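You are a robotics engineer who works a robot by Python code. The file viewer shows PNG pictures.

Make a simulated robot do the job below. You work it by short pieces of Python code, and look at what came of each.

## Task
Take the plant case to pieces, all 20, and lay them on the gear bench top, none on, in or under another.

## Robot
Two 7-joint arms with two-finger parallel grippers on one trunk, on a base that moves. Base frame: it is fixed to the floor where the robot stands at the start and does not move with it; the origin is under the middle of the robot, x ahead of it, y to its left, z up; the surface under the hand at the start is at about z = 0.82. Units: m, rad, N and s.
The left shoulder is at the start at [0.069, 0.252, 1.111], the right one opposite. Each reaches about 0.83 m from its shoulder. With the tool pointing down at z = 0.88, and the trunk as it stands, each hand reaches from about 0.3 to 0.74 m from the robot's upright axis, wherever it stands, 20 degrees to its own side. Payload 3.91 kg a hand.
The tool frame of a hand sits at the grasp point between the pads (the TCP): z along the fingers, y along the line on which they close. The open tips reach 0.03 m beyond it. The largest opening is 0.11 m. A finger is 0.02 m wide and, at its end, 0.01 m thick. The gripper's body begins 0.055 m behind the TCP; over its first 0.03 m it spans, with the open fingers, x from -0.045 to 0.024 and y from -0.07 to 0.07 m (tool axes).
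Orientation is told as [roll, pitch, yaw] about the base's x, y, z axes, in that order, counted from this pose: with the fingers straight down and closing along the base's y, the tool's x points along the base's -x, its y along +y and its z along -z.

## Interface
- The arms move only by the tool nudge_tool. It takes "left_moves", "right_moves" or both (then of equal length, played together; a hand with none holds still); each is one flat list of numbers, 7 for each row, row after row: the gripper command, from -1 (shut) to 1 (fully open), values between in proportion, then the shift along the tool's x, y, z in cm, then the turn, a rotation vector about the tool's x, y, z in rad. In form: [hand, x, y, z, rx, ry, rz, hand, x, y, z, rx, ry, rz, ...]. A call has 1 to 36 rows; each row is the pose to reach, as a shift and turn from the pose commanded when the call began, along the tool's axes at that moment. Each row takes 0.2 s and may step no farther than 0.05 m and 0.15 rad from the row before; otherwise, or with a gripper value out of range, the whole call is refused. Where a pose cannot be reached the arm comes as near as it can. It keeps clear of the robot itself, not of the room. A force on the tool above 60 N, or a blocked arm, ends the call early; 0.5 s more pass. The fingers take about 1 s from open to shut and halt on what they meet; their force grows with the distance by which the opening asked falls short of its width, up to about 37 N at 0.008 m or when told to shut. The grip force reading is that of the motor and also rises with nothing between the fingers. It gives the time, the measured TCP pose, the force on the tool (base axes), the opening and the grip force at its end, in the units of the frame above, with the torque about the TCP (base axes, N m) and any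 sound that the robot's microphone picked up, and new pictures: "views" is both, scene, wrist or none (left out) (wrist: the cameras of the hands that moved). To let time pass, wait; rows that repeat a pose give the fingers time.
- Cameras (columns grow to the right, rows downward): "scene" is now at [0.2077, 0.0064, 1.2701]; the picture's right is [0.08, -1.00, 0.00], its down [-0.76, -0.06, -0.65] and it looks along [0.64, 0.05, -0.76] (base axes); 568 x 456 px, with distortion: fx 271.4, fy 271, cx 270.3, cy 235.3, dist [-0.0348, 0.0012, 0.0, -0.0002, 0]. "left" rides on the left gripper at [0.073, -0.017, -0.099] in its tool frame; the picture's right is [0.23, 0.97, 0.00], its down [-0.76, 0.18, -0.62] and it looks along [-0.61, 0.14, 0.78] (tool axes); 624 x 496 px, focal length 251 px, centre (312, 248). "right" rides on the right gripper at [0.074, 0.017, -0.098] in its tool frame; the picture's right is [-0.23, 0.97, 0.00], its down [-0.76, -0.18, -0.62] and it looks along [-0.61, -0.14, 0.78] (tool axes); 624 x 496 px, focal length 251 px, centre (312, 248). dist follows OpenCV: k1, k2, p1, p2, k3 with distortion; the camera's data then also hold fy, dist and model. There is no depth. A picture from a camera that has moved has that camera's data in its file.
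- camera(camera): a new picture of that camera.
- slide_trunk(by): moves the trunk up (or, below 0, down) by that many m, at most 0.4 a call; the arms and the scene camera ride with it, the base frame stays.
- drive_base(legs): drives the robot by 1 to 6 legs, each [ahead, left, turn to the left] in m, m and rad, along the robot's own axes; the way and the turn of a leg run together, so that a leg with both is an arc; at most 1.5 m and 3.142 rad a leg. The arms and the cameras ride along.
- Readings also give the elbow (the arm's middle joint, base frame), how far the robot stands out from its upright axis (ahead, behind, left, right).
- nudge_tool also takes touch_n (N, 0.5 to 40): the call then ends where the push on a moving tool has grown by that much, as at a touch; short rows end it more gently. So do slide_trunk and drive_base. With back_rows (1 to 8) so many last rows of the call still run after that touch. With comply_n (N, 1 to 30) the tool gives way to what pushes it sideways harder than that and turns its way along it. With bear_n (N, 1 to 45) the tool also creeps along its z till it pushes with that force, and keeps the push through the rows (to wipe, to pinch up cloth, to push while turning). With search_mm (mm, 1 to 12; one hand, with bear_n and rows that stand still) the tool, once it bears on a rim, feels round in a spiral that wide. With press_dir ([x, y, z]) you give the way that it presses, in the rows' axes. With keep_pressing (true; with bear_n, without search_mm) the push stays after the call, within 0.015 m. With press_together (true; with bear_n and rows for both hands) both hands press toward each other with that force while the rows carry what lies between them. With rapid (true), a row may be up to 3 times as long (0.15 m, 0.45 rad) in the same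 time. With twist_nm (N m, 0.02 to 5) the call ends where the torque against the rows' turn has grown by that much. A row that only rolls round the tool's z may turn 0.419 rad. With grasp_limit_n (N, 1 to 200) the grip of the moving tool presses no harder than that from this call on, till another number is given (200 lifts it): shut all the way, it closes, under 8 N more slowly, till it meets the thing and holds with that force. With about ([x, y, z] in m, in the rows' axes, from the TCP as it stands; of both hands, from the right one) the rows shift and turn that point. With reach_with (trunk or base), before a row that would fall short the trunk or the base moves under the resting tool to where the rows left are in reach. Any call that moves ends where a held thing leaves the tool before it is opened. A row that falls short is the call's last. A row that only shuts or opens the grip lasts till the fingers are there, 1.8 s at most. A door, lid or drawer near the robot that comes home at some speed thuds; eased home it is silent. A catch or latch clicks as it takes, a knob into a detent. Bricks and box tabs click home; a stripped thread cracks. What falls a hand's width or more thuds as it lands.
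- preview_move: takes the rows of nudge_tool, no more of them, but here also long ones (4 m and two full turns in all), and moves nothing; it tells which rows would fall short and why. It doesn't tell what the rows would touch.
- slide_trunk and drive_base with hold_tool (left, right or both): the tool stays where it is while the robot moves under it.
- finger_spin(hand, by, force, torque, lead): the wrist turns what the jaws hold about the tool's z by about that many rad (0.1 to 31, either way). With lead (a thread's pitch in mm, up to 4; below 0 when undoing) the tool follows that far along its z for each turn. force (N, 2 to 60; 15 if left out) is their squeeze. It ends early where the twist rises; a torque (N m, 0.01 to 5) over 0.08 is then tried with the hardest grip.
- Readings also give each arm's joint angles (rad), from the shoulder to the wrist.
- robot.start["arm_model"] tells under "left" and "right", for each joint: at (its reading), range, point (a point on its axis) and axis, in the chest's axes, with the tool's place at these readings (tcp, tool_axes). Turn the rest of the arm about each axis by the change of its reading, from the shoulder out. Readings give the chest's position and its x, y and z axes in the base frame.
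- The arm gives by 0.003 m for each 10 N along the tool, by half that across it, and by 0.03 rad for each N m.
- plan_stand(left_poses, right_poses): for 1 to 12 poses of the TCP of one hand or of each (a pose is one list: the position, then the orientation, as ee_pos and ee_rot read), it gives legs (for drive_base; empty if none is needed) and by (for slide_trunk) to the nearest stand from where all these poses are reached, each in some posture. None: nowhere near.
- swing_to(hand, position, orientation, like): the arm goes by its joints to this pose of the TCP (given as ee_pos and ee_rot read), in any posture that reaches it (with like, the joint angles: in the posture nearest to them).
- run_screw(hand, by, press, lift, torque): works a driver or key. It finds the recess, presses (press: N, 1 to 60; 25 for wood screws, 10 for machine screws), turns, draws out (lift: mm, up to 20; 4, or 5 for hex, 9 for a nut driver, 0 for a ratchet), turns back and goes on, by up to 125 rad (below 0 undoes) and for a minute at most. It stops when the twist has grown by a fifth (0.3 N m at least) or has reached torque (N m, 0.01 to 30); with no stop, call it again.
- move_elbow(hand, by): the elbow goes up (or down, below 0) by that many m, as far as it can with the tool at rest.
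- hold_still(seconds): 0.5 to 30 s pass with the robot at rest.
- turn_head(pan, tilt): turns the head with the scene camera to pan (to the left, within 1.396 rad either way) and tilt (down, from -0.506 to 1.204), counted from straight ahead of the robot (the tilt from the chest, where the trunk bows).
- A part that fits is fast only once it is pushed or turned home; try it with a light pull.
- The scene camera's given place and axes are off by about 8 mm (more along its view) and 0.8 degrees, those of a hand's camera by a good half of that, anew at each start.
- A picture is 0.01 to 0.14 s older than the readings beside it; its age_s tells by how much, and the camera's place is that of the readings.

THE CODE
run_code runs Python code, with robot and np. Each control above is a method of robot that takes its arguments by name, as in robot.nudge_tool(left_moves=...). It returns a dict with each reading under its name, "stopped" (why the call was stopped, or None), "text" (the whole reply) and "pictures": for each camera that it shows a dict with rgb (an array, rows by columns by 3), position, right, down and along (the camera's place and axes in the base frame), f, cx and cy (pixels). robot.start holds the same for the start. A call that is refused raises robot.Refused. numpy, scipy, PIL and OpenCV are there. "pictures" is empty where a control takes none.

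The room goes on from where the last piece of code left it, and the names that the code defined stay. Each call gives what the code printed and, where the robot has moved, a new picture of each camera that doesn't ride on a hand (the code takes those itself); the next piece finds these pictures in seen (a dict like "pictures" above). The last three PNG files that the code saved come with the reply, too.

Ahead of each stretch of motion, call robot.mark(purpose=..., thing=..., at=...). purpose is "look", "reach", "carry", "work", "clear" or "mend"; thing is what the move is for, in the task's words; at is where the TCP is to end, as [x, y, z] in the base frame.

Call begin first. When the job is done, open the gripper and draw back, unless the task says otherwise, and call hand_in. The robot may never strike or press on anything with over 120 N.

Request:
begin()

```text
The code runs in /workdir/runs/start0.
clock: 0.0
left_ee_pos: [0.3438, 0.1258, 1.1674]
left_ee_rot: [-0.002, 0.002, 0.001]
left_ft_force: [-0.5, 0.1, -0.8]
left_ft_torque: [-0.03, 0.02, 0.0]
left_width: 0.11
left_grasp_force: 0.1
left_joint angles: [2.37, 0.527, -1.058, 2.023, -1.002, 2.011, -1.443]
left_elbow: [0.3538, 0.3947, 1.2126]
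right_ee_pos: [0.3986, -0.1665, 1.2264]
right_ee_rot: [0.0, 0.001, 0.002]
right_ft_force: [-0.4, -0.8, 1.1]
right_ft_torque: [-0.01, -0.01, 0.0]
right_width: 0.1101
right_grasp_force: 0.2
right_joint angles: [2.637, 0.625, -1.323, 1.749, -0.965, 2.011, -1.82]
right_elbow: [0.3063, -0.4246, 1.2699]
trunk travel left (down, up): [-0.375, 0.139]
robot x, y, heading: [-0.0015, -0.0018, 0.005]
stands out: [0.444, 0.3, 0.47, 0.495]
chest position: [0.0512, 0.0014, 1.1196]
chest axes: [[0.8749, 0.0, -0.4843], [0.0, 1.0, 0.0], [0.4843, 0.0, 0.8749]]
head pan, tilt: [0.077, 0.867]
at 0 s; pictures: scene
```

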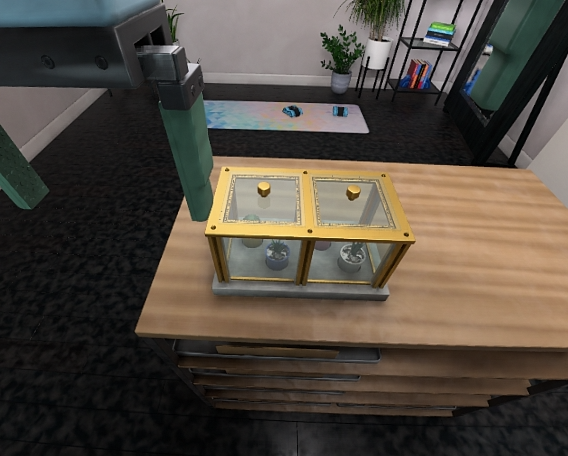

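```python
from PIL import Image
import cv2, json
print(robot.start.keys())
print({k:v for k,v in robot.start.items() if k not in ('pictures','text')})
def save(p,name,scale=2,crop=None):
    im=Image.fromarray(p['rgb'])
    if crop: im=im.crop(crop)
    im=im.resize((int(im.width*scale),int(im.height*scale)),Image.BICUBIC)
    im.save(name)
P={}
for c in ['scene','left','right']:
    r=robot.camera(camera=c)
    P[c]=r['pictures'][c]
    print(c,{k:v for k,v in P[c].items() if k!='rgb'})
save(P['scene'],'s.png',5,(180,140,440,320))
save(P['left'],'l.png',2)
save(P['right'],'r.png',2)
```

```text
dict_keys(['stopped', 'text', 'clock', 'left_ee_pos', 'left_ee_rot', 'left_ft_force', 'left_ft_torque', 'left_width', 'left_grasp_force', 'left_joint angles', 'left_elbow', 'right_ee_pos', 'right_ee_rot', 'right_ft_force', 'right_ft_torque', 'right_width', 'right_grasp_force', 'right_joint angles', 'right_elbow', 'trunk travel left (down, up)', 'robot x, y, heading', 'stands out', 'chest position', 'chest axes', 'head pan, tilt', 'pictures', 'arm_model'])
{'stopped': None, 'clock': 0.0, 'left_ee_pos': [0.3438, 0.1258, 1.1674], 'left_ee_rot': [-0.002, 0.002, 0.001], 'left_ft_force': [-0.5, 0.1, -0.8], 'left_ft_torque': [-0.03, 0.02, 0.0], 'left_width': 0.11, 'left_grasp_force': 0.1, 'left_joint angles': [2.37, 0.527, -1.058, 2.023, -1.002, 2.011, -1.443], 'left_elbow': [0.3538, 0.3947, 1.2126], 'right_ee_pos': [0.3986, -0.1665, 1.2264], 'right_ee_rot': [0.0, 0.001, 0.002], 'right_ft_force': [-0.4, -0.8, 1.1], 'right_ft_torque': [-0.01, -0.01, 0.0], 'right_width': 0.1101, 'right_grasp_force': 0.2, 'right_joint angles': [2.637, 0.625, -1.323, 1.749, -0.965, 2.011, -1.82], 'right_elbow': [0.3063, -0.4246, 1.2699], 'trunk travel left (down, up)': [-0.375, 0.139], 'robot x, y, heading':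 [-0.0015, -0.0018, 0.005], 'stands out': [0.444, 0.3, 0.47, 0.495], 'chest position': [0.0512, 0.0014, 1.1196], 'chest axes': [[0.8749, 0.0, -0.4843], [0.0, 1.0, 0.0], [0.4843, 0.0, 0.8749]], 'head pan, tilt': [0.077, 0.867], 'arm_model': {'left': {'at': [2.37068, 0.52674, -1.05837, 2.02301, -1.00234, 2.00992, -1.44409], 'range': [[-1.15192, 2.96706], [-0.40143, 2.56563], [-2.56563, 2.56563], [0.03491, 2.51327], [-2.86234, 2.86234], [-2.00713, 2.00713], [-3.00197, 3.00197]], 'point': [[0.02, 0.182, 0.0], [0.02, 0.252, 0.0], [0.0801, 0.3022, 0.0619], [0.2191, 0.3967, 0.226], [0.2047, 0.3122, 0.2827], [0.1411, 0.1247, 0.3494], [0.1676, 0.1246, 0.3012]], 'axis': [[0.0, -1.0, 0.0], [-0.7173, 0.0, 0.6968], [-0.6023, -0.5027, -0.62], [0.7969, -0.4238, -0.4305], [0.3049, 0.8974, -0.319], [0.8685, -0.1245, 0.4798], [-0.4834, 0.0016, 0.8754]], 'slides': [False, False, False, False, False, False, False], 'tcp': [0.2329, 0.1244, 0.183], 'tool_axes': [[-0.8754, -0.0019, -0.4834], [-0.0009, 1.0, -0.0024], [0.4834, -0.0016, -0.8754]]}, 'right': {'at': [2.63789, 0.62535, -1.32331, 1.74847, -0.96569, 2.00992, -1.82003], 'range': [[-1.15192, 2.96706], [-0.40143, 2.56563], [-2.56563, 2.56563], [0.03491, 2.51327], [-2.86234, 2.86234], [-2.00713, 2.00713], [-3.00197, 3.00197]], 'point': [[0.02, -0.182, 0.0], [0.02, -0.252, 0.0], [0.0591, -0.3104, 0.0709], [0.152, -0.4232, 0.2548], [0.1629, -0.3501, 0.3262], [0.1606, -0.1669, 0.4265], [0.1873, -0.1669, 0.3784]], 'axis': [[0.0, -1.0, 0.0], [0.8758, 0.0, -0.4827], [0.3914, -0.5854, 0.7101], [-0.9183, -0.1986, 0.3424], [-0.0107, 0.8771, 0.4802], [-0.8479, 0.2466, -0.4694], [0.4843, 0.0001, -0.8749]], 'slides': [False, False, False, False, False, False, False], 'tcp': [0.2527, -0.1669, 0.2603], 'tool_axes': [[-0.8749, 0.0, -0.4843], [0.0, 1.0,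 0.0001], [0.4843, 0.0001, -0.8749]]}}}
scene {'position': array([0.2077, 0.0064, 1.2701]), 'right': array([ 0.076 , -0.9971,  0.    ]), 'down': array([-0.7607, -0.058 , -0.6465]), 'along': array([ 0.6446,  0.0492, -0.7629]), 'f': 271.4, 'cx': 270.3, 'cy': 235.3, 'fy': 271.0, 'dist': array([-0.0348,  0.0012,  0.    , -0.0002,  0.    ]), 'model': 'radial', 'age_s': 0.083}
left {'position': array([0.2695, 0.108 , 1.2676]), 'right': array([-0.2301,  0.9732, -0.0018]), 'down': array([0.7617, 0.1812, 0.6221]), 'along': array([ 0.6057,  0.1418, -0.7829]), 'f': 251.3, 'cx': 312.0, 'cy': 248.0, 'age_s': 0.082}
right {'position': array([ 0.323 , -0.1498,  1.3234]), 'right': array([ 2.277e-01,  9.737e-01, -6.000e-04]), 'down': array([ 0.7602, -0.1775,  0.625 ]), 'along': array([ 0.6085, -0.1429, -0.7805]), 'f': 251.3, 'cx': 312.0, 'cy': 248.0, 'age_s': 0.084}
at 0 s; pictures: s.png, l.png, r.png
```

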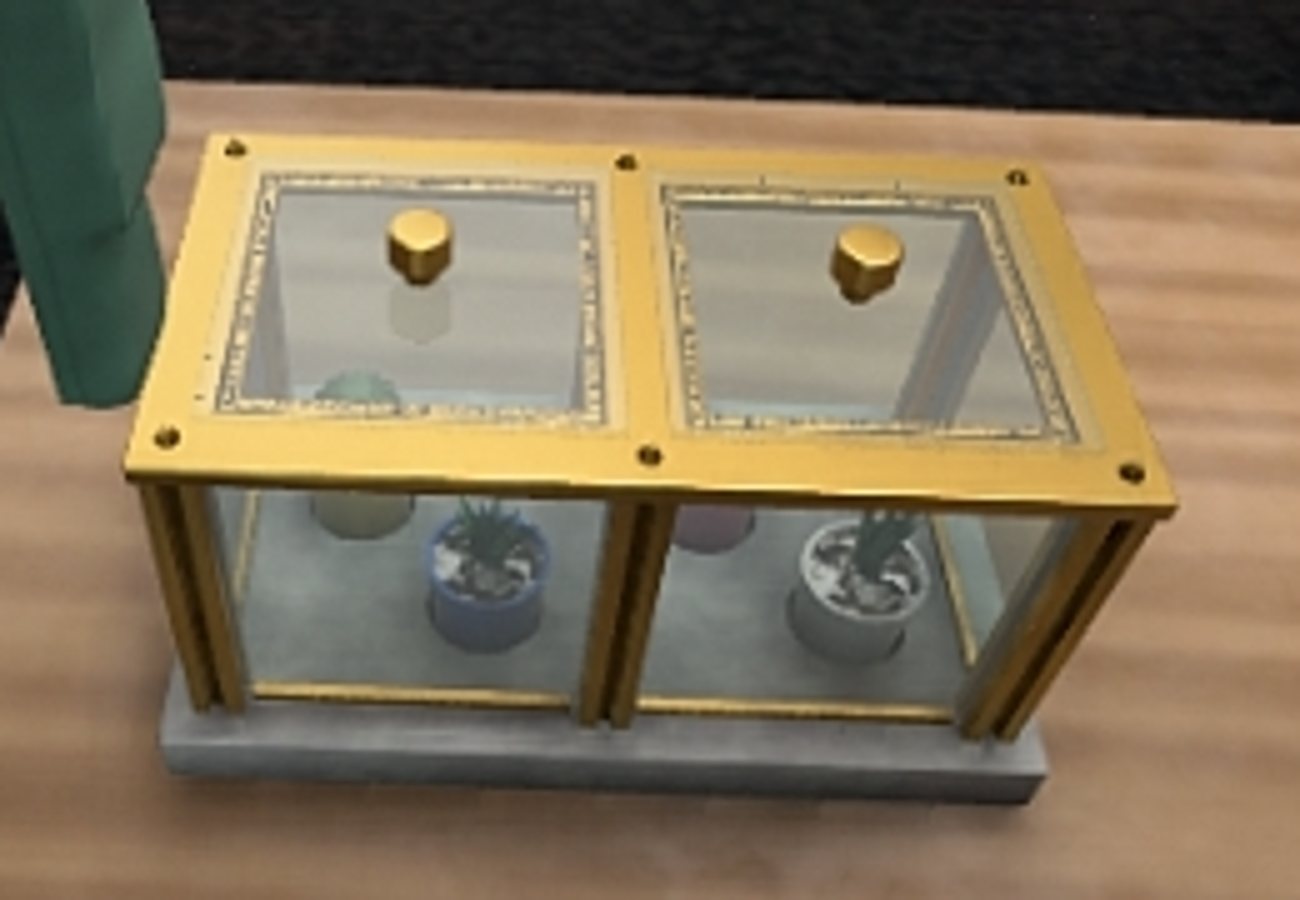

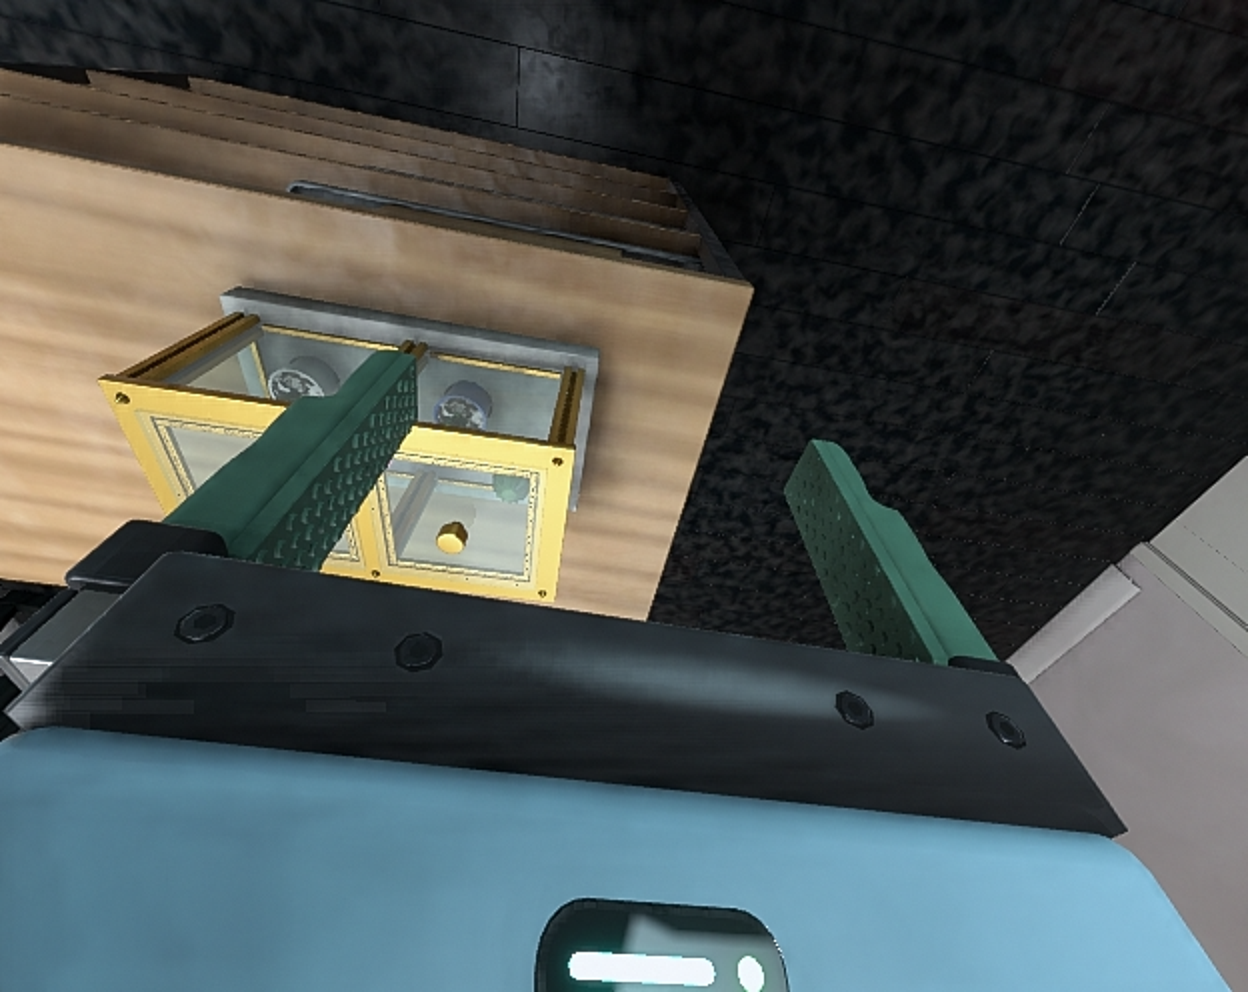

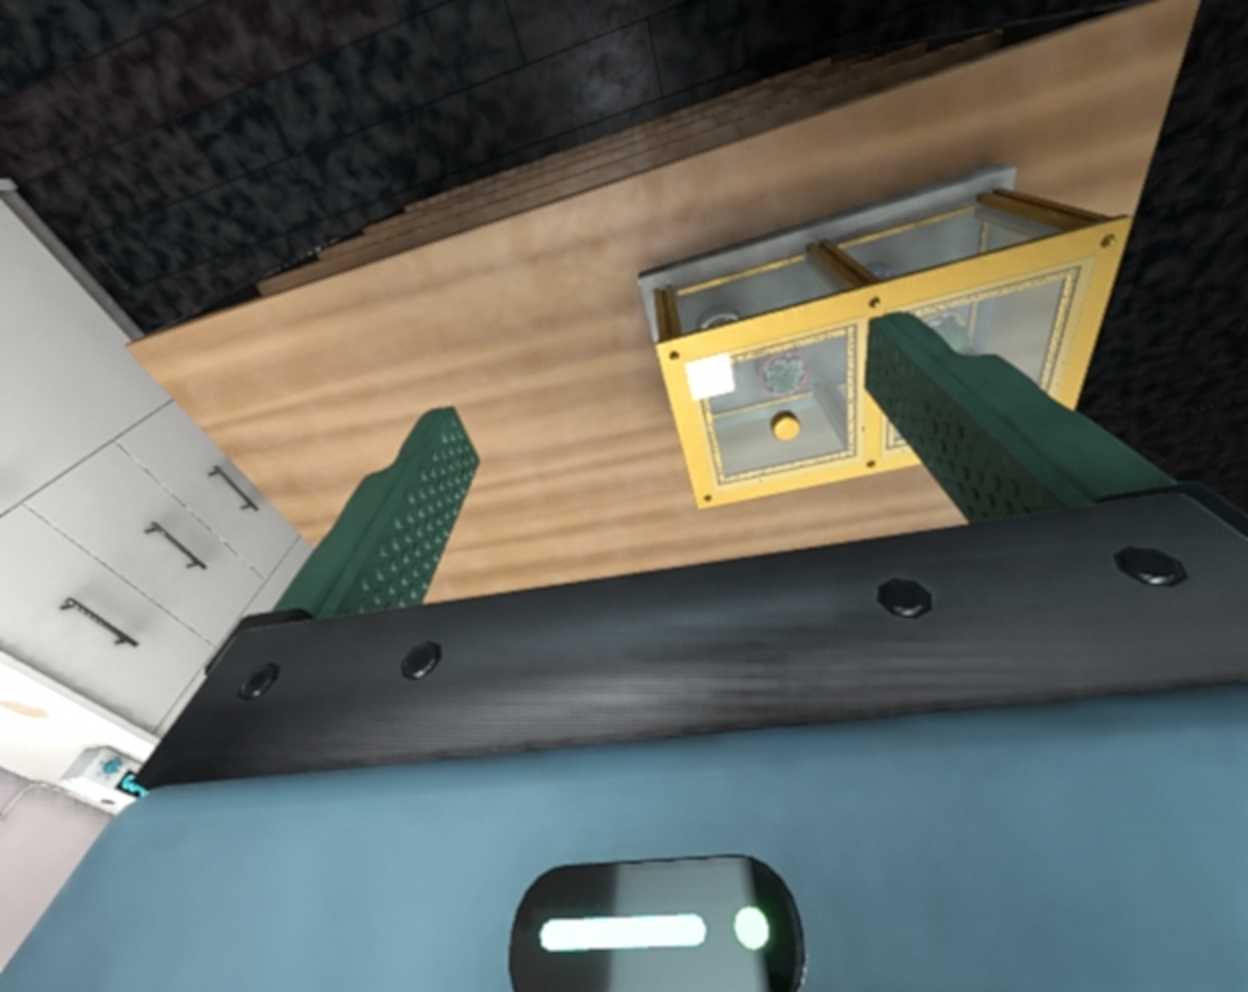

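```python
from scipy.spatial.transform import Rotation as Rot
from scipy.optimize import least_squares
def ray(p,u,v):
    fx=p['f']; fy=p.get('fy',fx)
    if 'dist' in p:
        K=np.array([[fx,0,p['cx']],[0,fy,p['cy']],[0,0,1]])
        x,y=cv2.undistortPoints(np.array([[[u,v]]],float),K,np.array(p['dist'],float))[0,0]
    else:
        x,y=(u-p['cx'])/fx,(v-p['cy'])/fy
    d=x*np.array(p['right'])+y*np.array(p['down'])+np.array(p['along'])
    return np.array(p['position']),d/np.linalg.norm(d)
def onz(p,u,v,z):
    o,d=ray(p,u,v); return o+d*(z-o[2])/d[2]
def proj(p,X):
    X=np.atleast_2d(np.array(X,float))-np.array(p['position'])
    x=X@np.array(p['right']);y=X@np.array(p['down']);z=X@np.array(p['along'])
    x=x/z;y=y/z
    if 'dist' in p:
        k1,k2,p1,p2,k3=p['dist'];r2=x*x+y*y
        f=1+k1*r2+k2*r2*r2+k3*r2**3
        x,y=x*f+2*p1*x*y+p2*(r2+2*x*x),y*f+p1*(r2+2*y*y)+2*p2*x*y
    return np.c_[x*p['f']+p['cx'],y*p.get('fy',p['f'])+p['cy']]
def tri(obs):
    A=np.zeros((3,3));b=np.zeros(3)
    for p,u,v in obs:
        o,d=ray(p,u,v);M=np.eye(3)-np.outer(d,d);A+=M;b+=M@o
    X=np.linalg.solve(A,b)
    return X,[np.round(proj(p,X)[0]-[u,v],1) for p,u,v in obs]
np.set_printoptions(precision=4,suppress=True,linewidth=160)
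S=lambda u,v:(P['scene'],180+(u+.5)/5-.5,140+(v+.5)/5-.5)
L=lambda u,v:(P['left'],(u+.5)/2-.5,(v+.5)/2-.5)
R=lambda u,v:(P['right'],(u+.5)/2-.5,(v+.5)/2-.5)
for n,o in dict(hNL=[S(167,436),L(557,461),R(1107,240)],hNM=[S(649,455),R(874,302)],hNR=[S(1131,472),L(122,398),R(674,355)],
  hFL=[S(235,148),L(542,593)],hFM=[S(626,162),L(376,573),R(870,464)],hFR=[S(1017,177),R(708,498)],
  knobL=[S(420,228),L(451,543)],knobR=[S(869,245),R(786,428)],
  cNL=[S(124,463),L(574,448),R(1132,217)],cNR=[S(1177,503),L(99,377),R(656,345)],
  bNL=[S(160,742),L(598,350),R(1016,170)],bNR=[S(1048,772),L(221,296),R(639,275)],
  benchNL=[(P['scene'],136,331),L(753,287),R(1198,-2)]).items():
    print(n,*tri(o))
for uv in [(136,331),(567,347),(528,169),(215,156)]:
    print(uv,onz(P['scene'],*uv,0.82))
print(onz(*R(128,345),0.82),onz(*R(310,545),0.82),onz(*L(650,618),0.82),onz(*L(0,575),0.82))
save(P['scene'],'s.png',2.5)
```

```text
hNL [0.4519 0.1062 1.0004] [array([-2.3, -4.1]), array([-0.3, -4. ]), array([-2.9,  0.6])]
hNM [ 0.4537 -0.0245  1.0001] [array([-2.1, -3.3]), array([-3.1, -2.8])]
hNR [ 0.4657 -0.1523  0.9962] [array([-5.2, -6. ]), array([-3.1, -7.6]), array([-2.6,  0.6])]
hFL [0.6147 0.1164 0.9734] [array([ 0.6, -1.8]), array([ 0.9, -1.8])]
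hFM [ 0.5892 -0.0164  0.9972] [array([-3.6, -3.8]), array([-1.6, -4. ]), array([-2.2,  0.3])]
hFR [ 0.5836 -0.1459  1.0023] [array([-2.1, -3.3]), array([-2.8, -2.8])]
knobL [0.5518 0.0422 0.9921] [array([ 0.7, -2.1]), array([ 1.2, -2.1])]
knobR [ 0.5189 -0.0859  1.0222] [array([-2. , -3.1]), array([-2.8, -2.6])]
cNL [0.4412 0.1155 1.0001] [array([-2.2, -3.9]), array([-0.1, -3.1]), array([-3.3, -0. ])]
cNR [ 0.4566 -0.1631  0.9939] [array([-5.5, -5.6]), array([-3.5, -7. ]), array([-2.7,  0.4])]
bNL [0.4304 0.1242 0.8705] [array([-1.2, -3.9]), array([ 0.7, -1.1]), array([-2.8, -2.2])]
bNR [ 0.4456 -0.1684  0.8687] [array([-4. , -5.8]), array([-2.6, -8.4]), array([-1.4,  1.6])]
benchNL [0.3592 0.2374 0.8426] [array([-0.5, -4.8]), array([ 1.5, -2.3]), array([-3.4, -1.9])]
(136, 331) [0.3591 0.2455 0.82  ]
(567, 347) [ 0.3811 -0.4785  0.82  ]
(528, 169) [ 0.8932 -0.683   0.82  ]
(215, 156) [0.8776 0.2187 0.82  ]
[ 0.4033 -0.6963  0.82  ] [ 0.7002 -0.6878  0.82  ] [0.8201 0.2743 0.82  ] [ 0.9313 -0.5725  0.82  ]
at 0 s; pictures: s.png
```

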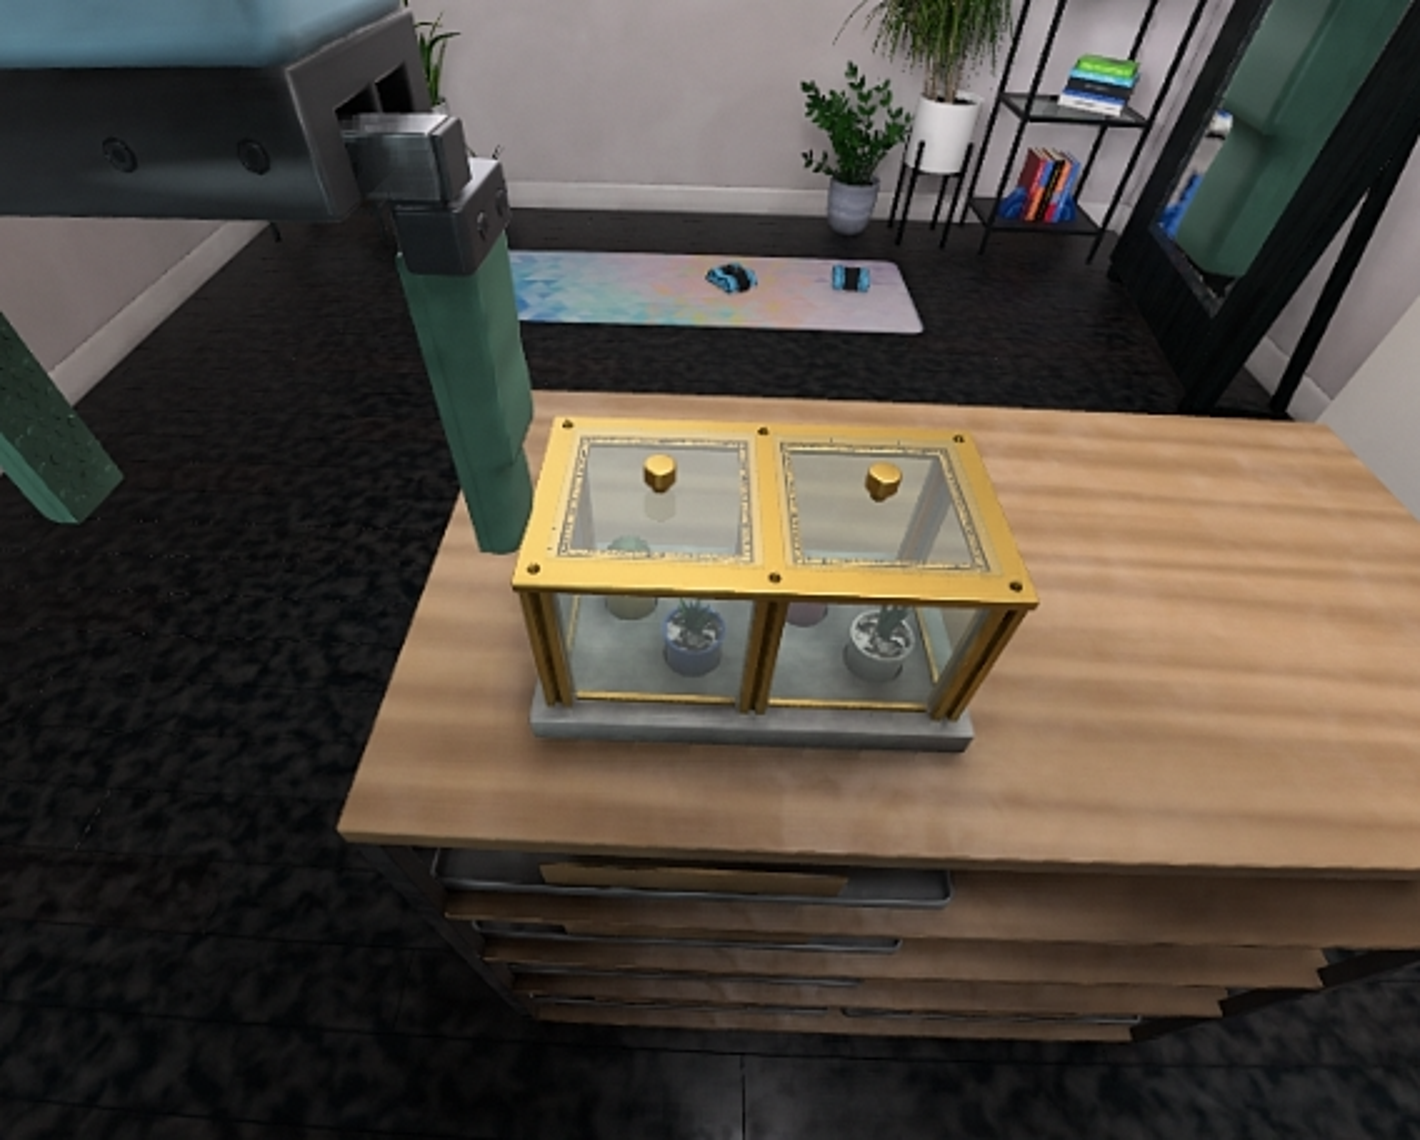

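```python
save(P['left'],'l.png',5,(40,135,310,310))
save(P['right'],'r.png',5,(310,75,580,265))
r=robot.preview_move(right_moves=[0,-12,8,15,0,0,0]); print(r)
import inspect; print([m for m in dir(robot) if not m.startswith('_')])
```

```text
{'stopped': None, 'text': 'every row is in reach', 'every row is in reach': '', 'pictures': {}}
['Refused', 'start']
at 0 s; pictures: scene, l.png, r.png
```

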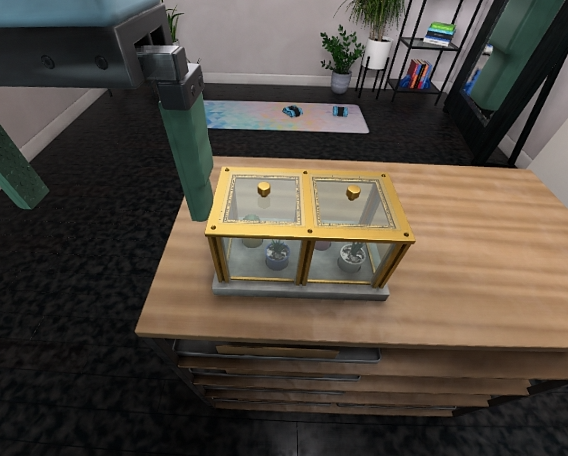

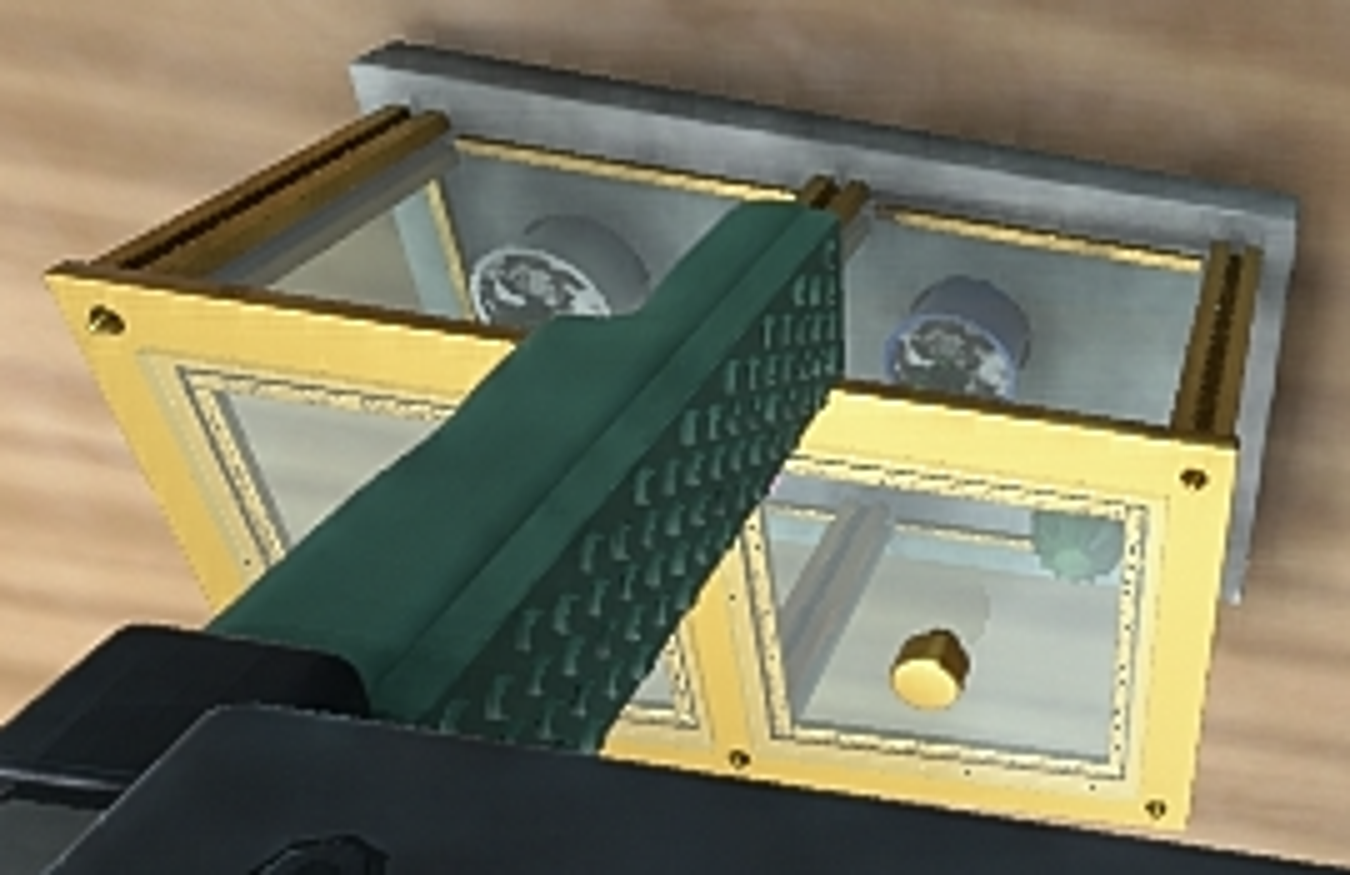

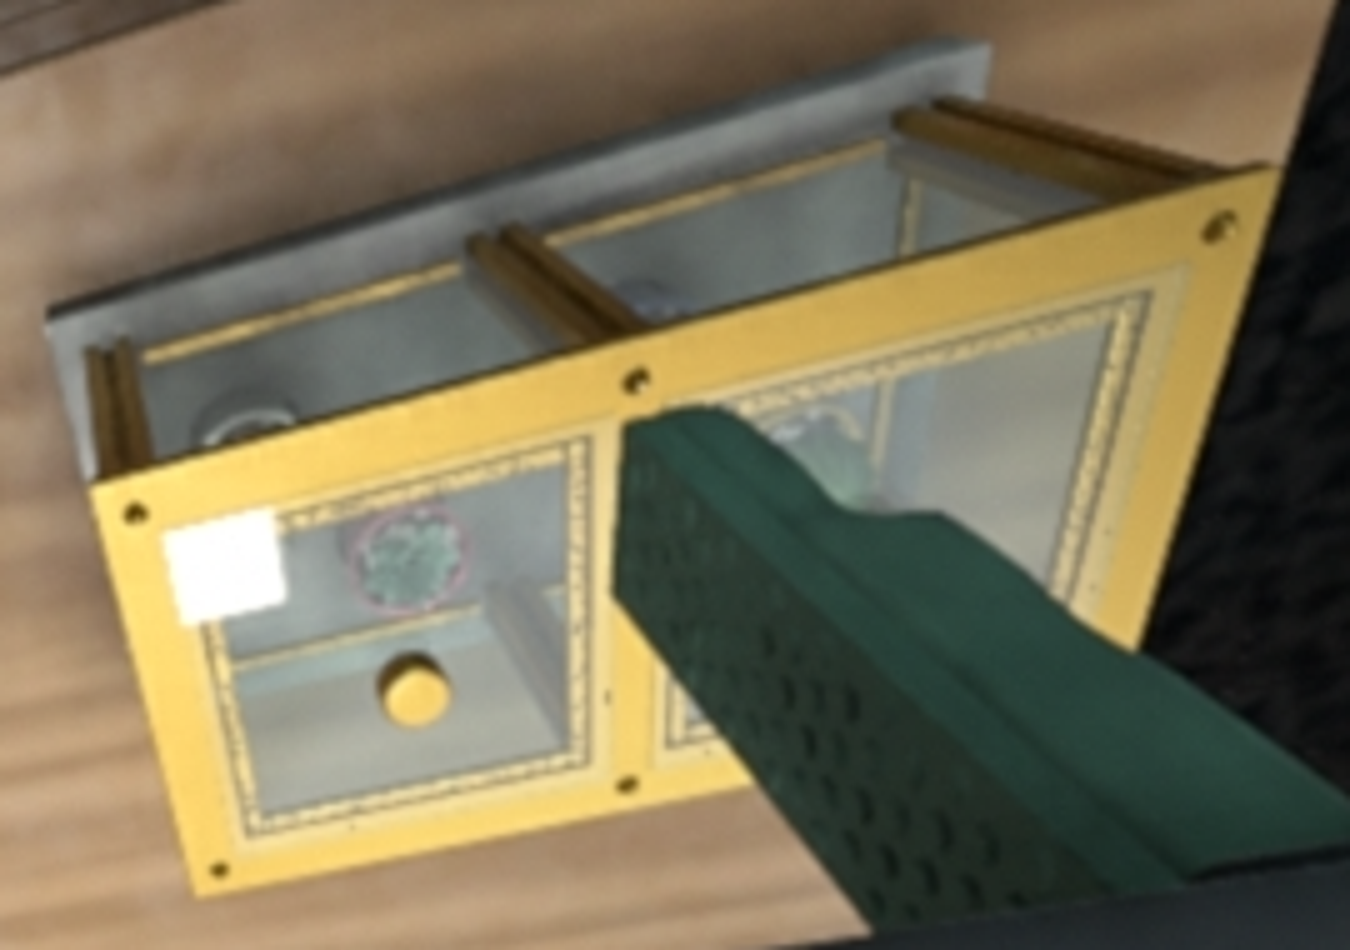

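```python
def Z(p,x0,y0,s): return lambda u,v:(p,x0+(u+.5)/s-.5,y0+(v+.5)/s-.5)
for c in P: P[c]['cam']=c
S=Z(P['scene'],180,140,5); L=Z(P['left'],40,135,5); R=Z(P['right'],310,75,5)
OBS=[]  # (name, pic,u,v)
def add(d):
    for n,os in d.items():
        for o in os: OBS.append((n,)+o)
add(dict(hNL=[S(167,436),L(1194,478),R(1219,227)],hNM=[S(649,455),R(637,380)],hNR=[S(1131,472),L(107,321),R(136,513)],
 hFL=[S(235,148),L(1156,808)],hFM=[S(626,162),L(739,759),R(627,784)],hFR=[S(1017,177),R(219,870)],
 kL=[S(420,228),L(926,684)],kR=[S(869,245),R(415,696)],
 cNL=[S(122,465),L(1238,447),R(1281,169)],cNR=[S(1179,504),L(45,276),R(90,488)],cFL=[S(209,133),L(1186,829)],cFR=[S(1038,165),R(197,897)],
 bNL=[S(158,742),L(1297,220),R(992,45)],bNR=[S(1050,772),L(350,67),R(45,322)],bFL=[L(1239,604)],
 uNL=[S(168,772),L(1298,200)],uNR=[S(1032,804),L(393,42)]))
add(dict(benchNL=[(P['scene'],135.2,331.5),(P['left'],376.5,143.5)]))
names=['cx','cy','yaw','a','b','zt','fa','fb','ba','bb','zb','z0','zk','ka','ex','ey']
m0=np.array([.52,-.02,0.04,.13,.066,.99,.14,.076,.15,.09,.845,.82,1.015,.065,.36,.245])
def cpt(m,lx,ly,z):
    c,s=np.cos(m['yaw']),np.sin(m['yaw']); return np.array([m['cx']+c*lx-s*ly,m['cy']+s*lx+c*ly,z])
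def mpt(m,n):
    if n=='benchNL': return np.array([m['ex'],m['ey'],m['z0']])
    if n[0]=='k': return cpt(m,0,m['ka']*(1 if n[1]=='L' else -1),m['zk'])
    sx={'N':-1,'F':1}[n[1]]; sy={'L':1,'M':0,'R':-1}[n[2]]
    if n[0]=='h': return cpt(m,sx*m['b'],sy*m['a'],m['zt'])
    if n[0]=='c': return cpt(m,sx*m['fb'],sy*m['fa'],m['zt'])
    if n[0]=='b': return cpt(m,sx*m['bb'],sy*m['ba'],m['zb'])
    if n[0]=='u': return cpt(m,sx*m['bb'],sy*m['ba'],m['z0'])
CAL={c:np.zeros(6) for c in ['scene','left','right']}
def fix(p,e=None):
    e=CAL[p['cam']] if e is None else e
    M=np.c_[p['right'],p['down'],p['along']]
    M2=M@Rot.from_rotvec(e[3:]).as_matrix()
    q=dict(p); q['position']=np.array(p['position'])+M@e[:3]; q['right'],q['down'],q['along']=M2.T
    return q
EXTRA=[]
def fit(verbose=True):
    global M
    cams=['scene','left','right']; n=len(names)
    def res(x):
        m=dict(zip(names,x[:n])); E={c:x[n+6*i:n+6*i+6] for i,c in enumerate(cams)}
        r=[]
        for nm,p,u,v in OBS:
            X=mpt(m,nm) if isinstance(nm,str) else nm
            r+=list((proj(fix(p,E[p['cam']]),X)[0]-[u,v])/0.5)
        for c in cams:
            k=1 if c=='scene' else .55
            r+=list(E[c][:3]/(np.array([.004,.004,.007])*k))+list(E[c][3:]/(.009*k))
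        r.append((m['z0']-.82)/.01)
        for f in EXTRA: r.append(f(m))
        return np.array(r)
    s=least_squares(res,np.r_[m0,np.zeros(18)])
    sd=np.sqrt(np.diag(np.linalg.inv(s.jac.T@s.jac)))
    M=dict(zip(names,s.x[:n]))
    for i,c in enumerate(cams): CAL[c]=s.x[n+6*i:n+6*i+6]
    if verbose:
        print({k:(round(v,4),round(e,4)) for (k,v),e in zip(M.items(),sd)}); print(CAL)
        rr=s.fun[:2*len(OBS)].reshape(-1,2)*.5
        print('rms',np.sqrt((rr**2).mean()),[(o[0],o[1]['cam'],np.round(q,1)) for o,q in zip(OBS,rr) if np.abs(q).max()>0.9])
fit()
sc=fix(P['scene'])
for uv in [(135.2,331.5),(567,347),(528,169),(215,156),(567,209)]:
    print(uv,onz(sc,*uv,M['z0']))
print(onz(fix(P['right']),64,172,M['z0']),onz(fix(P['right']),155,272,M['z0']),onz(fix(P['left']),325,309,M['z0']))
```

```text
{'cx': (np.float64(0.5275), np.float64(0.0035)), 'cy': (np.float64(-0.0203), np.float64(0.0017)), 'yaw': (np.float64(0.0509), np.float64(0.0034)), 'a': (np.float64(0.1305), np.float64(0.0014)), 'b': (np.float64(0.0652), np.float64(0.0008)), 'zt': (np.float64(0.9936), np.float64(0.004)), 'fa': (np.float64(0.1404), np.float64(0.0015)), 'fb': (np.float64(0.0753), np.float64(0.0009)), 'ba': (np.float64(0.1493), np.float64(0.0017)), 'bb': (np.float64(0.084), np.float64(0.001)), 'zb': (np.float64(0.8626), np.float64(0.0055)), 'z0': (np.float64(0.8405), np.float64(0.0057)), 'zk': (np.float64(1.0155), np.float64(0.0038)), 'ka': (np.float64(0.0652), np.float64(0.0008)), 'ex': (np.float64(0.3578), np.float64(0.0026)), 'ey': (np.float64(0.2352), np.float64(0.0035))}
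{'scene': array([-0.0029, -0.003 ,  0.0083,  0.0082, -0.0005, -0.0161]), 'left': array([ 0.0015, -0.0019, -0.0013,  0.0102, -0.0048,  0.0059]), 'right': array([-0.0018,  0.001 ,  0.0028, -0.0049, -0.0052, -0.0078])}
rms 0.30965946624522406 [('cFR', 'scene', array([ 0.3, -1. ]))]
(135.2, 331.5) [0.3579 0.2341 0.8405]
(567, 347) [ 0.3909 -0.4565  0.8405]
(528, 169) [ 0.8937 -0.6559  0.8405]
(215, 156) [0.8549 0.2163 0.8405]
(567, 209) [ 0.7335 -0.667   0.8405]
[ 0.4052 -0.6842  0.8405] [ 0.6924 -0.6755  0.8405] [0.7831 0.2615 0.8405]
at 0 s; pictures: none, as the robot has not moved
```

```python
R0=np.diag([-1.,1,-1])
def RM(rpy): return Rot.from_euler('xyz',rpy).as_matrix()@R0
def RPY(Rm): return Rot.from_matrix(Rm@R0).as_euler('xyz')
def C(lx,ly,z): return cpt(M,lx,ly,z)
AM=robot.start['arm_model']
ST={k:v for k,v in robot.start.items()}
def fk(h,q,st=None):
    st=st or ST; m=AM[h]
    Rr=np.eye(3); t=np.zeros(3); pts=[]
    for i in range(7):
        p=np.array(m['point'][i]); a=np.array(m['axis'][i]); a=a/np.linalg.norm(a)
        pts.append(Rr@p+t)
        Ri=Rot.from_rotvec(a*(q[i]-m['at'][i])).as_matrix()
        t=Rr@(p-Ri@p)+t; Rr=Rr@Ri
    Cx=np.array(st['chest axes']).T; c=np.array(st['chest position'])
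    return Cx@(Rr@np.array(m['tcp'])+t)+c, Cx@Rr@np.array(m['tool_axes']).T, np.array([Cx@p+c for p in pts])
for h in ['left','right']:
    p,Rm,pts=fk(h,ST[h+'_joint angles']); print(p,RPY(Rm));print(pts)
def rel(p0,Ra,p,Rb,g):
    return [g]+list(Ra.T@(np.array(p)-p0)*100)+list(Rot.from_matrix(Ra.T@Rb).as_rotvec())
CMD={h:(np.array(ST[h+'_ee_pos']),RM(ST[h+'_ee_rot'])) for h in ['left','right']}
def prev(h,poses):
    rows=[]
    for p,Rm in poses: rows+=rel(*CMD[h],p,Rm,0)
    return robot.preview_move(**{h+'_moves':[float(x) for x in rows]})['text']
y=M['yaw']
for h,lx,ly in [('left',.145,.195),('left',.27,.195),('left',.185,0),('right',.185,-.03),('right',.26,-.23),('right',.16,-.23),('right',.1,-.5),('right',-.08,-.58)]:
    p=C(lx,ly,.885)
    print(h,p,prev(h,[(p+[0,0,.15],RM([0,0,y])),(p,RM([0,0,y]))]))
    print('   ',robot.plan_stand(**{h+'_poses':[[float(x) for x in list(p)+[0,0,y]]]})['text'])
```

```text
[0.3436 0.1261 1.1668] [-0.0009  0.0017  0.003 ]
[[0.0687 0.1834 1.1099]
 [0.0687 0.2534 1.1099]
 [0.1513 0.3036 1.1349]
 [0.3524 0.3982 1.211 ]
 [0.3673 0.3137 1.2676]
 [0.344  0.1262 1.3569]
 [0.3438 0.1262 1.3019]]
[ 0.3981 -0.1655  1.2246] [-0.0011  0.0015  0.0011]
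[[ 0.0687 -0.1806  1.1099]
 [ 0.0687 -0.2506  1.1099]
 [ 0.1373 -0.309   1.153 ]
 [ 0.3078 -0.4217  1.2687]
 [ 0.3519 -0.3485  1.3259]
 [ 0.3983 -0.1653  1.4147]
 [ 0.3983 -0.1653  1.3596]]
left [0.6623 0.1818 0.885 ] every row is in reach
    legs: [[0.075, 0.0, 0.0]]
by: -0.1
left [0.7872 0.1881 0.885 ] left hand would fall short: row 1, 2 (row 1: the arm is stretched; short by 0.101 m and 0.017 rad; no clear posture reaches the last pose from here; it does with the base 0.2 m ahead and 0.0 to the left; with reach_with the robot looks for a place from which the rows are in reach)
    legs: [[0.075, 0.0, 0.0], [0.0, 0.0, -0.524]]
by: -0.1
left [ 0.7122 -0.0109  0.885 ] left hand would fall short: row 1, 2 (row 1: the arm would meet the robot's body; short by 0.075 m and 0.0 rad; no clear posture reaches the last pose from here; it does with the base 0.1 m ahead and 0.0 to the left and the trunk moved by -0.15; with reach_with the robot looks for a place from which the rows are in reach)
    legs: [[0.075, -0.15, 0.0], [0.0, 0.0, -0.262]]
by: 0.0
right [ 0.7137 -0.0409  0.885 ] right hand would fall short: row 1, 2 (row 1: the arm is stretched; short by 0.061 m and 0.0 rad; no clear posture reaches the last pose from here; it does with the base 0.1 m ahead and 0.0 to the left; it does with the tool turned by [0.017, -0.524, 0.0] rad about the base axes; with reach_with the robot looks for a place from which the rows are in reach)
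    legs: [[0.075, 0.075, 0.0], [0.0, 0.0, 0.262]]
by: -0.1
right [ 0.7988 -0.2368  0.885 ] right hand would fall short: row 1, 2 (row 1: joint 7 at its end (1 is at the shoulder); short by 0.123 m and 0.017 rad; no clear posture reaches the last pose from here; it does with the base 0.2 m ahead and 0.0 to the left; with reach_with the robot looks for a place from which the rows are in reach)
    legs: [[0.075, 0.0, 0.0], [0.0, 0.0, 0.524]]
by: -0.1
right [ 0.699  -0.2419  0.885 ] every row is in reach
    legs: [[0.075, 0.0, 0.0], [0.0, 0.0, 0.262]]
by: 0.0
right [ 0.6528 -0.5146  0.885 ] right hand would fall short: row 1, 2 (row 1: joint 7 at its end (1 is at the shoulder); short by 0.083 m and 0.017 rad; another posture of the arm reaches the last pose; with reach_with the robot looks for a place from which the rows are in reach)
    legs: [[0.075, -0.075, 0.0], [0.0, 0.0, 0.262]]
by: 0.0
right [ 0.4771 -0.6037  0.885 ] right hand would fall short: row 1, 2 (row 1: joint 7 at its end (1 is at the shoulder); short by 0.063 m and 0.0 rad; another posture of the arm reaches the last pose; with reach_with the robot looks for a place from which the rows are in reach)
    legs: [[0.075, 0.0, 0.0]]
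by: 0.0
at 0 s; pictures: scene
```

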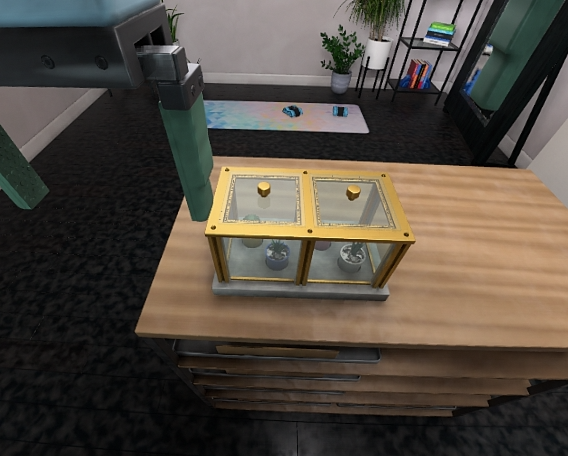

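```python
from scipy.spatial.transform import Slerp
CMD={h:(np.array(ST[h+'_ee_pos']),RM([0,0,0])) for h in ['left','right']}
GR={'left':1.,'right':1.}
def gw(w): return float(np.clip(w/0.055-1,-1,1))
def lerp(a,b,t):
    rv=Rot.from_matrix(a[1].T@b[1]).as_rotvec()
    return (a[0]+(b[0]-a[0])*t, a[1]@Rot.from_rotvec(rv*t).as_matrix(), a[2]+(b[2]-a[2])*t)
def dense(wps,rad):
    # wps: (p,R,g,speed) ; corners rounded by rad (list or number)
    n=len(wps); rad=[rad]*n if np.isscalar(rad) else [0]+list(rad)+[0]
    out=[]; cur=wps[0][:3]
    def seg(a,b,v):
        for t in np.linspace(0,1,41)[1:]: out.append(lerp(a,b,t)+(v,))
    out.append(tuple(cur)+(wps[1][3],))
    for i in range(1,n):
        w=wps[i]
        if i==n-1 or rad[i]==0: seg(cur,w[:3],w[3]); cur=w[:3]; continue
        l0=np.linalg.norm(w[0]-wps[i-1][0])+1e-9; l1=np.linalg.norm(wps[i+1][0]-w[0])+1e-9
        A=lerp(w[:3],wps[i-1][:3],min(.5,rad[i]/l0)); B=lerp(w[:3],wps[i+1][:3],min(.5,rad[i]/l1))
        seg(cur,A,w[3])
        for t in np.linspace(0,1,21)[1:]:
            out.append(lerp(lerp(A,w[:3],t),lerp(w[:3],B,t),t)+(w[3]+(wps[i+1][3]-w[3])*t,))
        cur=B
    return out
def plan(h,wps,rad=0.04,n=None,start=None,wmax=0.125,ease=True):
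    s=start or (CMD[h]+(GR[h],))
    W=[tuple(s)+(0,)]; 
    for w in wps:
        w=list(w)+[None]*(4-len(w))
        W.append((np.array(w[0],float), W[-1][1] if w[1] is None else w[1], W[-1][2] if w[2] is None else w[2], w[3] or 0.04))
    D=dense(W,rad); T=[0]
    for a,b in zip(D[:-1],D[1:]):
        T.append(T[-1]+max(np.linalg.norm(b[0]-a[0])/b[3], Rot.from_matrix(a[1].T@b[1]).magnitude()/wmax, abs(b[2]-a[2])/0.4,1e-9))
    T=np.array(T); N=int(np.ceil(T[-1]+(1.0 if ease else 0)-1e-6)); N=max(N,n or 0,1)
    wt=np.ones(N)
    if ease and N>=3: wt[0]=wt[-1]=0.5
    ts=np.cumsum(wt)/wt.sum()*T[-1]; res=[]
    for t in ts:
        i=min(max(np.searchsorted(T,t),1),len(T)-1)
        res.append(lerp(D[i-1][:3],D[i][:3],float(np.clip((t-T[i-1])/(T[i]-T[i-1]),0,1))))
    return res
def rows(h,poses):
    r=[]
    for p,Rm,g in poses: r+=rel(*CMD[h],p,Rm,float(np.clip(g,-1,1)))
    return [float(x) for x in r]
def pv(h,poses,k=1):
    if len(poses)>36:
        idx=np.unique(np.round(np.linspace(0,len(poses)-1,36)).astype(int)); poses=[poses[i] for i in idx]
    return robot.preview_move(**{h+'_moves':rows(h,poses)})['text']
PICS=[]
def show(r,hs):
    for h in hs:
        e=np.array(r[h+'_ee_pos'])-CMD[h][0]; er=Rot.from_matrix(RM(r[h+'_ee_rot'])@CMD[h][1].T).as_rotvec()
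        print(h,'pos',r[h+'_ee_pos'],'rpy',r[h+'_ee_rot'],'err mm',np.round(e*1000,1),'erot',np.round(er,3),'F',r[h+'_ft_force'],'T',r[h+'_ft_torque'],'w',r[h+'_width'],'gf',r[h+'_grasp_force'],'q',r[h+'_joint angles'])
    known=('clock','left_','right_','trunk travel','robot x','stands out','chest','head pan')
    print('  t',r.get('clock'),'chest',r.get('chest position'),'stopped:',r['stopped'],'|',[l for l in r['text'].split('\n') if not l.startswith(known)])
def go(left=None,right=None,views='none',**kw):
    global ST,LAST
    mv={h:list(p) for h,p in (('left',left),('right',right)) if p}
    N=max(len(p) for p in mv.values())
    for h in mv: mv[h]+= [mv[h][-1]]*(N-len(mv[h]))
    for i in range(0,N,36):
        last=i+36>=N
        r=robot.nudge_tool(views=views if last else 'none',**{h+'_moves':rows(h,p[i:i+36]) for h,p in mv.items()},**kw)
        ST.update({k:v for k,v in r.items() if k!='pictures'}); LAST=r
        bad=r['stopped'] is not None
        for h,p in mv.items():
            e=p[min(i+35,N-1)]
            if bad or np.linalg.norm(np.array(r[h+'_ee_pos'])-e[0])>0.008:
                CMD[h]=(np.array(r[h+'_ee_pos']),RM(r[h+'_ee_rot'])); bad=True
            else: CMD[h]=(e[0],e[1])
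            GR[h]=e[2]
        if bad: break
    show(r,mv)
    for c,p in r['pictures'].items(): p['cam']=c; P[c]=p; PICS.append(p)
    r['bad']=bad
    return r
def cam(c):
    p=robot.camera(camera=c)['pictures'][c]; p['cam']=c; P[c]=p; PICS.append(p); return p
def mark(purpose,thing,at): robot.mark(purpose=purpose,thing=thing,at=[float(x) for x in at])
def RY(a,tilt=0):  # yaw a relative to the case; tilt: tool leans so that it points along +lx
    return Rot.from_euler('z',M['yaw']).as_matrix()@Rot.from_euler('y',-tilt).as_matrix()@RM([0,0,a])
up=lambda d:np.array([0,0,d])
for a in [0,-.5,-1.0]:
  for lx,ly in [(-.075,-.565),(-.08,-.24)]:
    k=C(0,-.065,1.03)
    print('lid',a,lx,ly,pv('right',plan('right',[(k+up(.06),RY(a)),(k,),(k+up(.04),),(C(lx,ly,1.07),),(C(lx,ly,.88),)])))
for lx,ly in [(-.068,-.335),(-.068,-.49)]:
    k=C(0,0,1.01)
    print('frame',lx,ly,pv('right',plan('right',[(k+up(.06),RY(0)),(k,),(k+up(.04),),(C(lx,ly,1.06),),(C(lx,ly,.87),)])))
for a in [0,.5,1.0]:
    k=C(0,.065,1.03)
    print('lidL',a,pv('left',plan('left',[(k+up(.06),RY(a)),(k,),(k+up(.04),),(C(.16,.19,1.07),),(C(.16,.19,.88),)])))
for lx in [.31,.16]:
  for ly in [-.25,-.40,-.55]:
    Rl=RY(-np.pi/2,np.radians(60)); tcp=C(lx,ly,.84)-Rl[:,2]*.135
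    k=C(-.065,-.065,1.0)
    print('pane',lx,ly,tcp,pv('right',plan('right',[(k+up(.06),RY(-np.pi/2)),(k,),(k+up(.14),),(C(0,-.26,1.13),),(tcp+up(.06),Rl),(tcp,)])))
```

```text
lid 0 -0.075 -0.565 right hand would fall short: row 19, 20, 21, 22, 23, 24, 25 (row 19: joint 7 at its end (1 is at the shoulder); short by 0.01 m and 0.0 rad; another posture of the arm reaches the last pose; with reach_with the robot looks for a place from which the rows are in reach)
lid 0 -0.08 -0.24 every row is in reach
lid -0.5 -0.075 -0.565 every row is in reach
lid -0.5 -0.08 -0.24 every row is in reach
lid -1.0 -0.075 -0.565 every row is in reach
lid -1.0 -0.08 -0.24 every row is in reach
frame -0.068 -0.335 every row is in reach
frame -0.068 -0.49 every row is in reach
lidL 0 every row is in reach
lidL 0.5 every row is in reach
lidL 1.0 every row is in reach
pane 0.31 -0.25 [ 0.733  -0.2602  0.9075] every row is in reach
pane 0.31 -0.4 [ 0.7407 -0.41    0.9075] every row is in reach
pane 0.31 -0.55 [ 0.7483 -0.5598  0.9075] every row is in reach
pane 0.16 -0.25 [ 0.5832 -0.2678  0.9075] right hand would fall short: row 31 (row 31: joint 5 at its end (1 is at the shoulder); short by 0.005 m and 0.0 rad; another posture of the arm reaches the last pose; with reach_with the robot looks for a place from which the rows are in reach)
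pane 0.16 -0.4 [ 0.5908 -0.4176  0.9075] every row is in reach
pane 0.16 -0.55 [ 0.5985 -0.5674  0.9075] every row is in reach
at 0 s; pictures: scene
```

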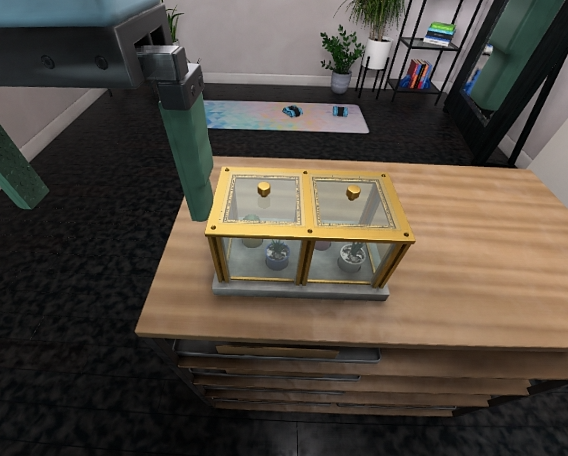

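```python
k=mpt(M,'kR')
mark('reach','right lid of the plant case',k+up(.015))
r=go(right=plan('right',[(k+[-.02,-.01,.11],RY(0),gw(.06)),(k+up(.065),)]),views='both')
def overlay(p,name,pts,scale=2,crop=None,cal=True):
    q=fix(p) if cal else p
    im=Image.fromarray(p['rgb']); x0,y0=(crop[0],crop[1]) if crop else (0,0)
    if crop: im=im.crop(crop)
    a=np.array(im.resize((int(im.width*scale),int(im.height*scale)),Image.BICUBIC))
    for X in pts:
        u,v=proj(q,X)[0]; u=(u-x0+.5)*scale-.5; v=(v-y0+.5)*scale-.5
        if abs(u)<5000 and abs(v)<5000: cv2.circle(a,(int(round(u)),int(round(v))),2,(255,0,0),-1)
    Image.fromarray(a).save(name)
allp=lambda:[mpt(M,a+b+c) for a in 'hcb' for b in 'NF' for c in ('LMR' if a=='h' else 'LR')]+[mpt(M,'kL'),mpt(M,'kR')]
overlay(P['right'],'r.png',allp(),2.5,(60,0,624,340))
```

```text
right pos [0.533, -0.0863, 1.0815] rpy [0.001, 0.0, 0.053] err mm [ 2.2 -0.8  1. ] erot [0.001 0.    0.002] F [-0.5, 1.2, 0.9] T [-0.01, 0.0, 0.0] w 0.0596 gf 0.0 q [2.405, 0.37, -1.557, 1.456, -1.279, 1.735, -2.082]
  t 1.9 chest [0.0523, 0.0003, 1.1197] stopped: None | ["right joints allow a turn about the tool's z of: [5.411, -0.873]"]
at 2 s; pictures: scene, r.png
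```

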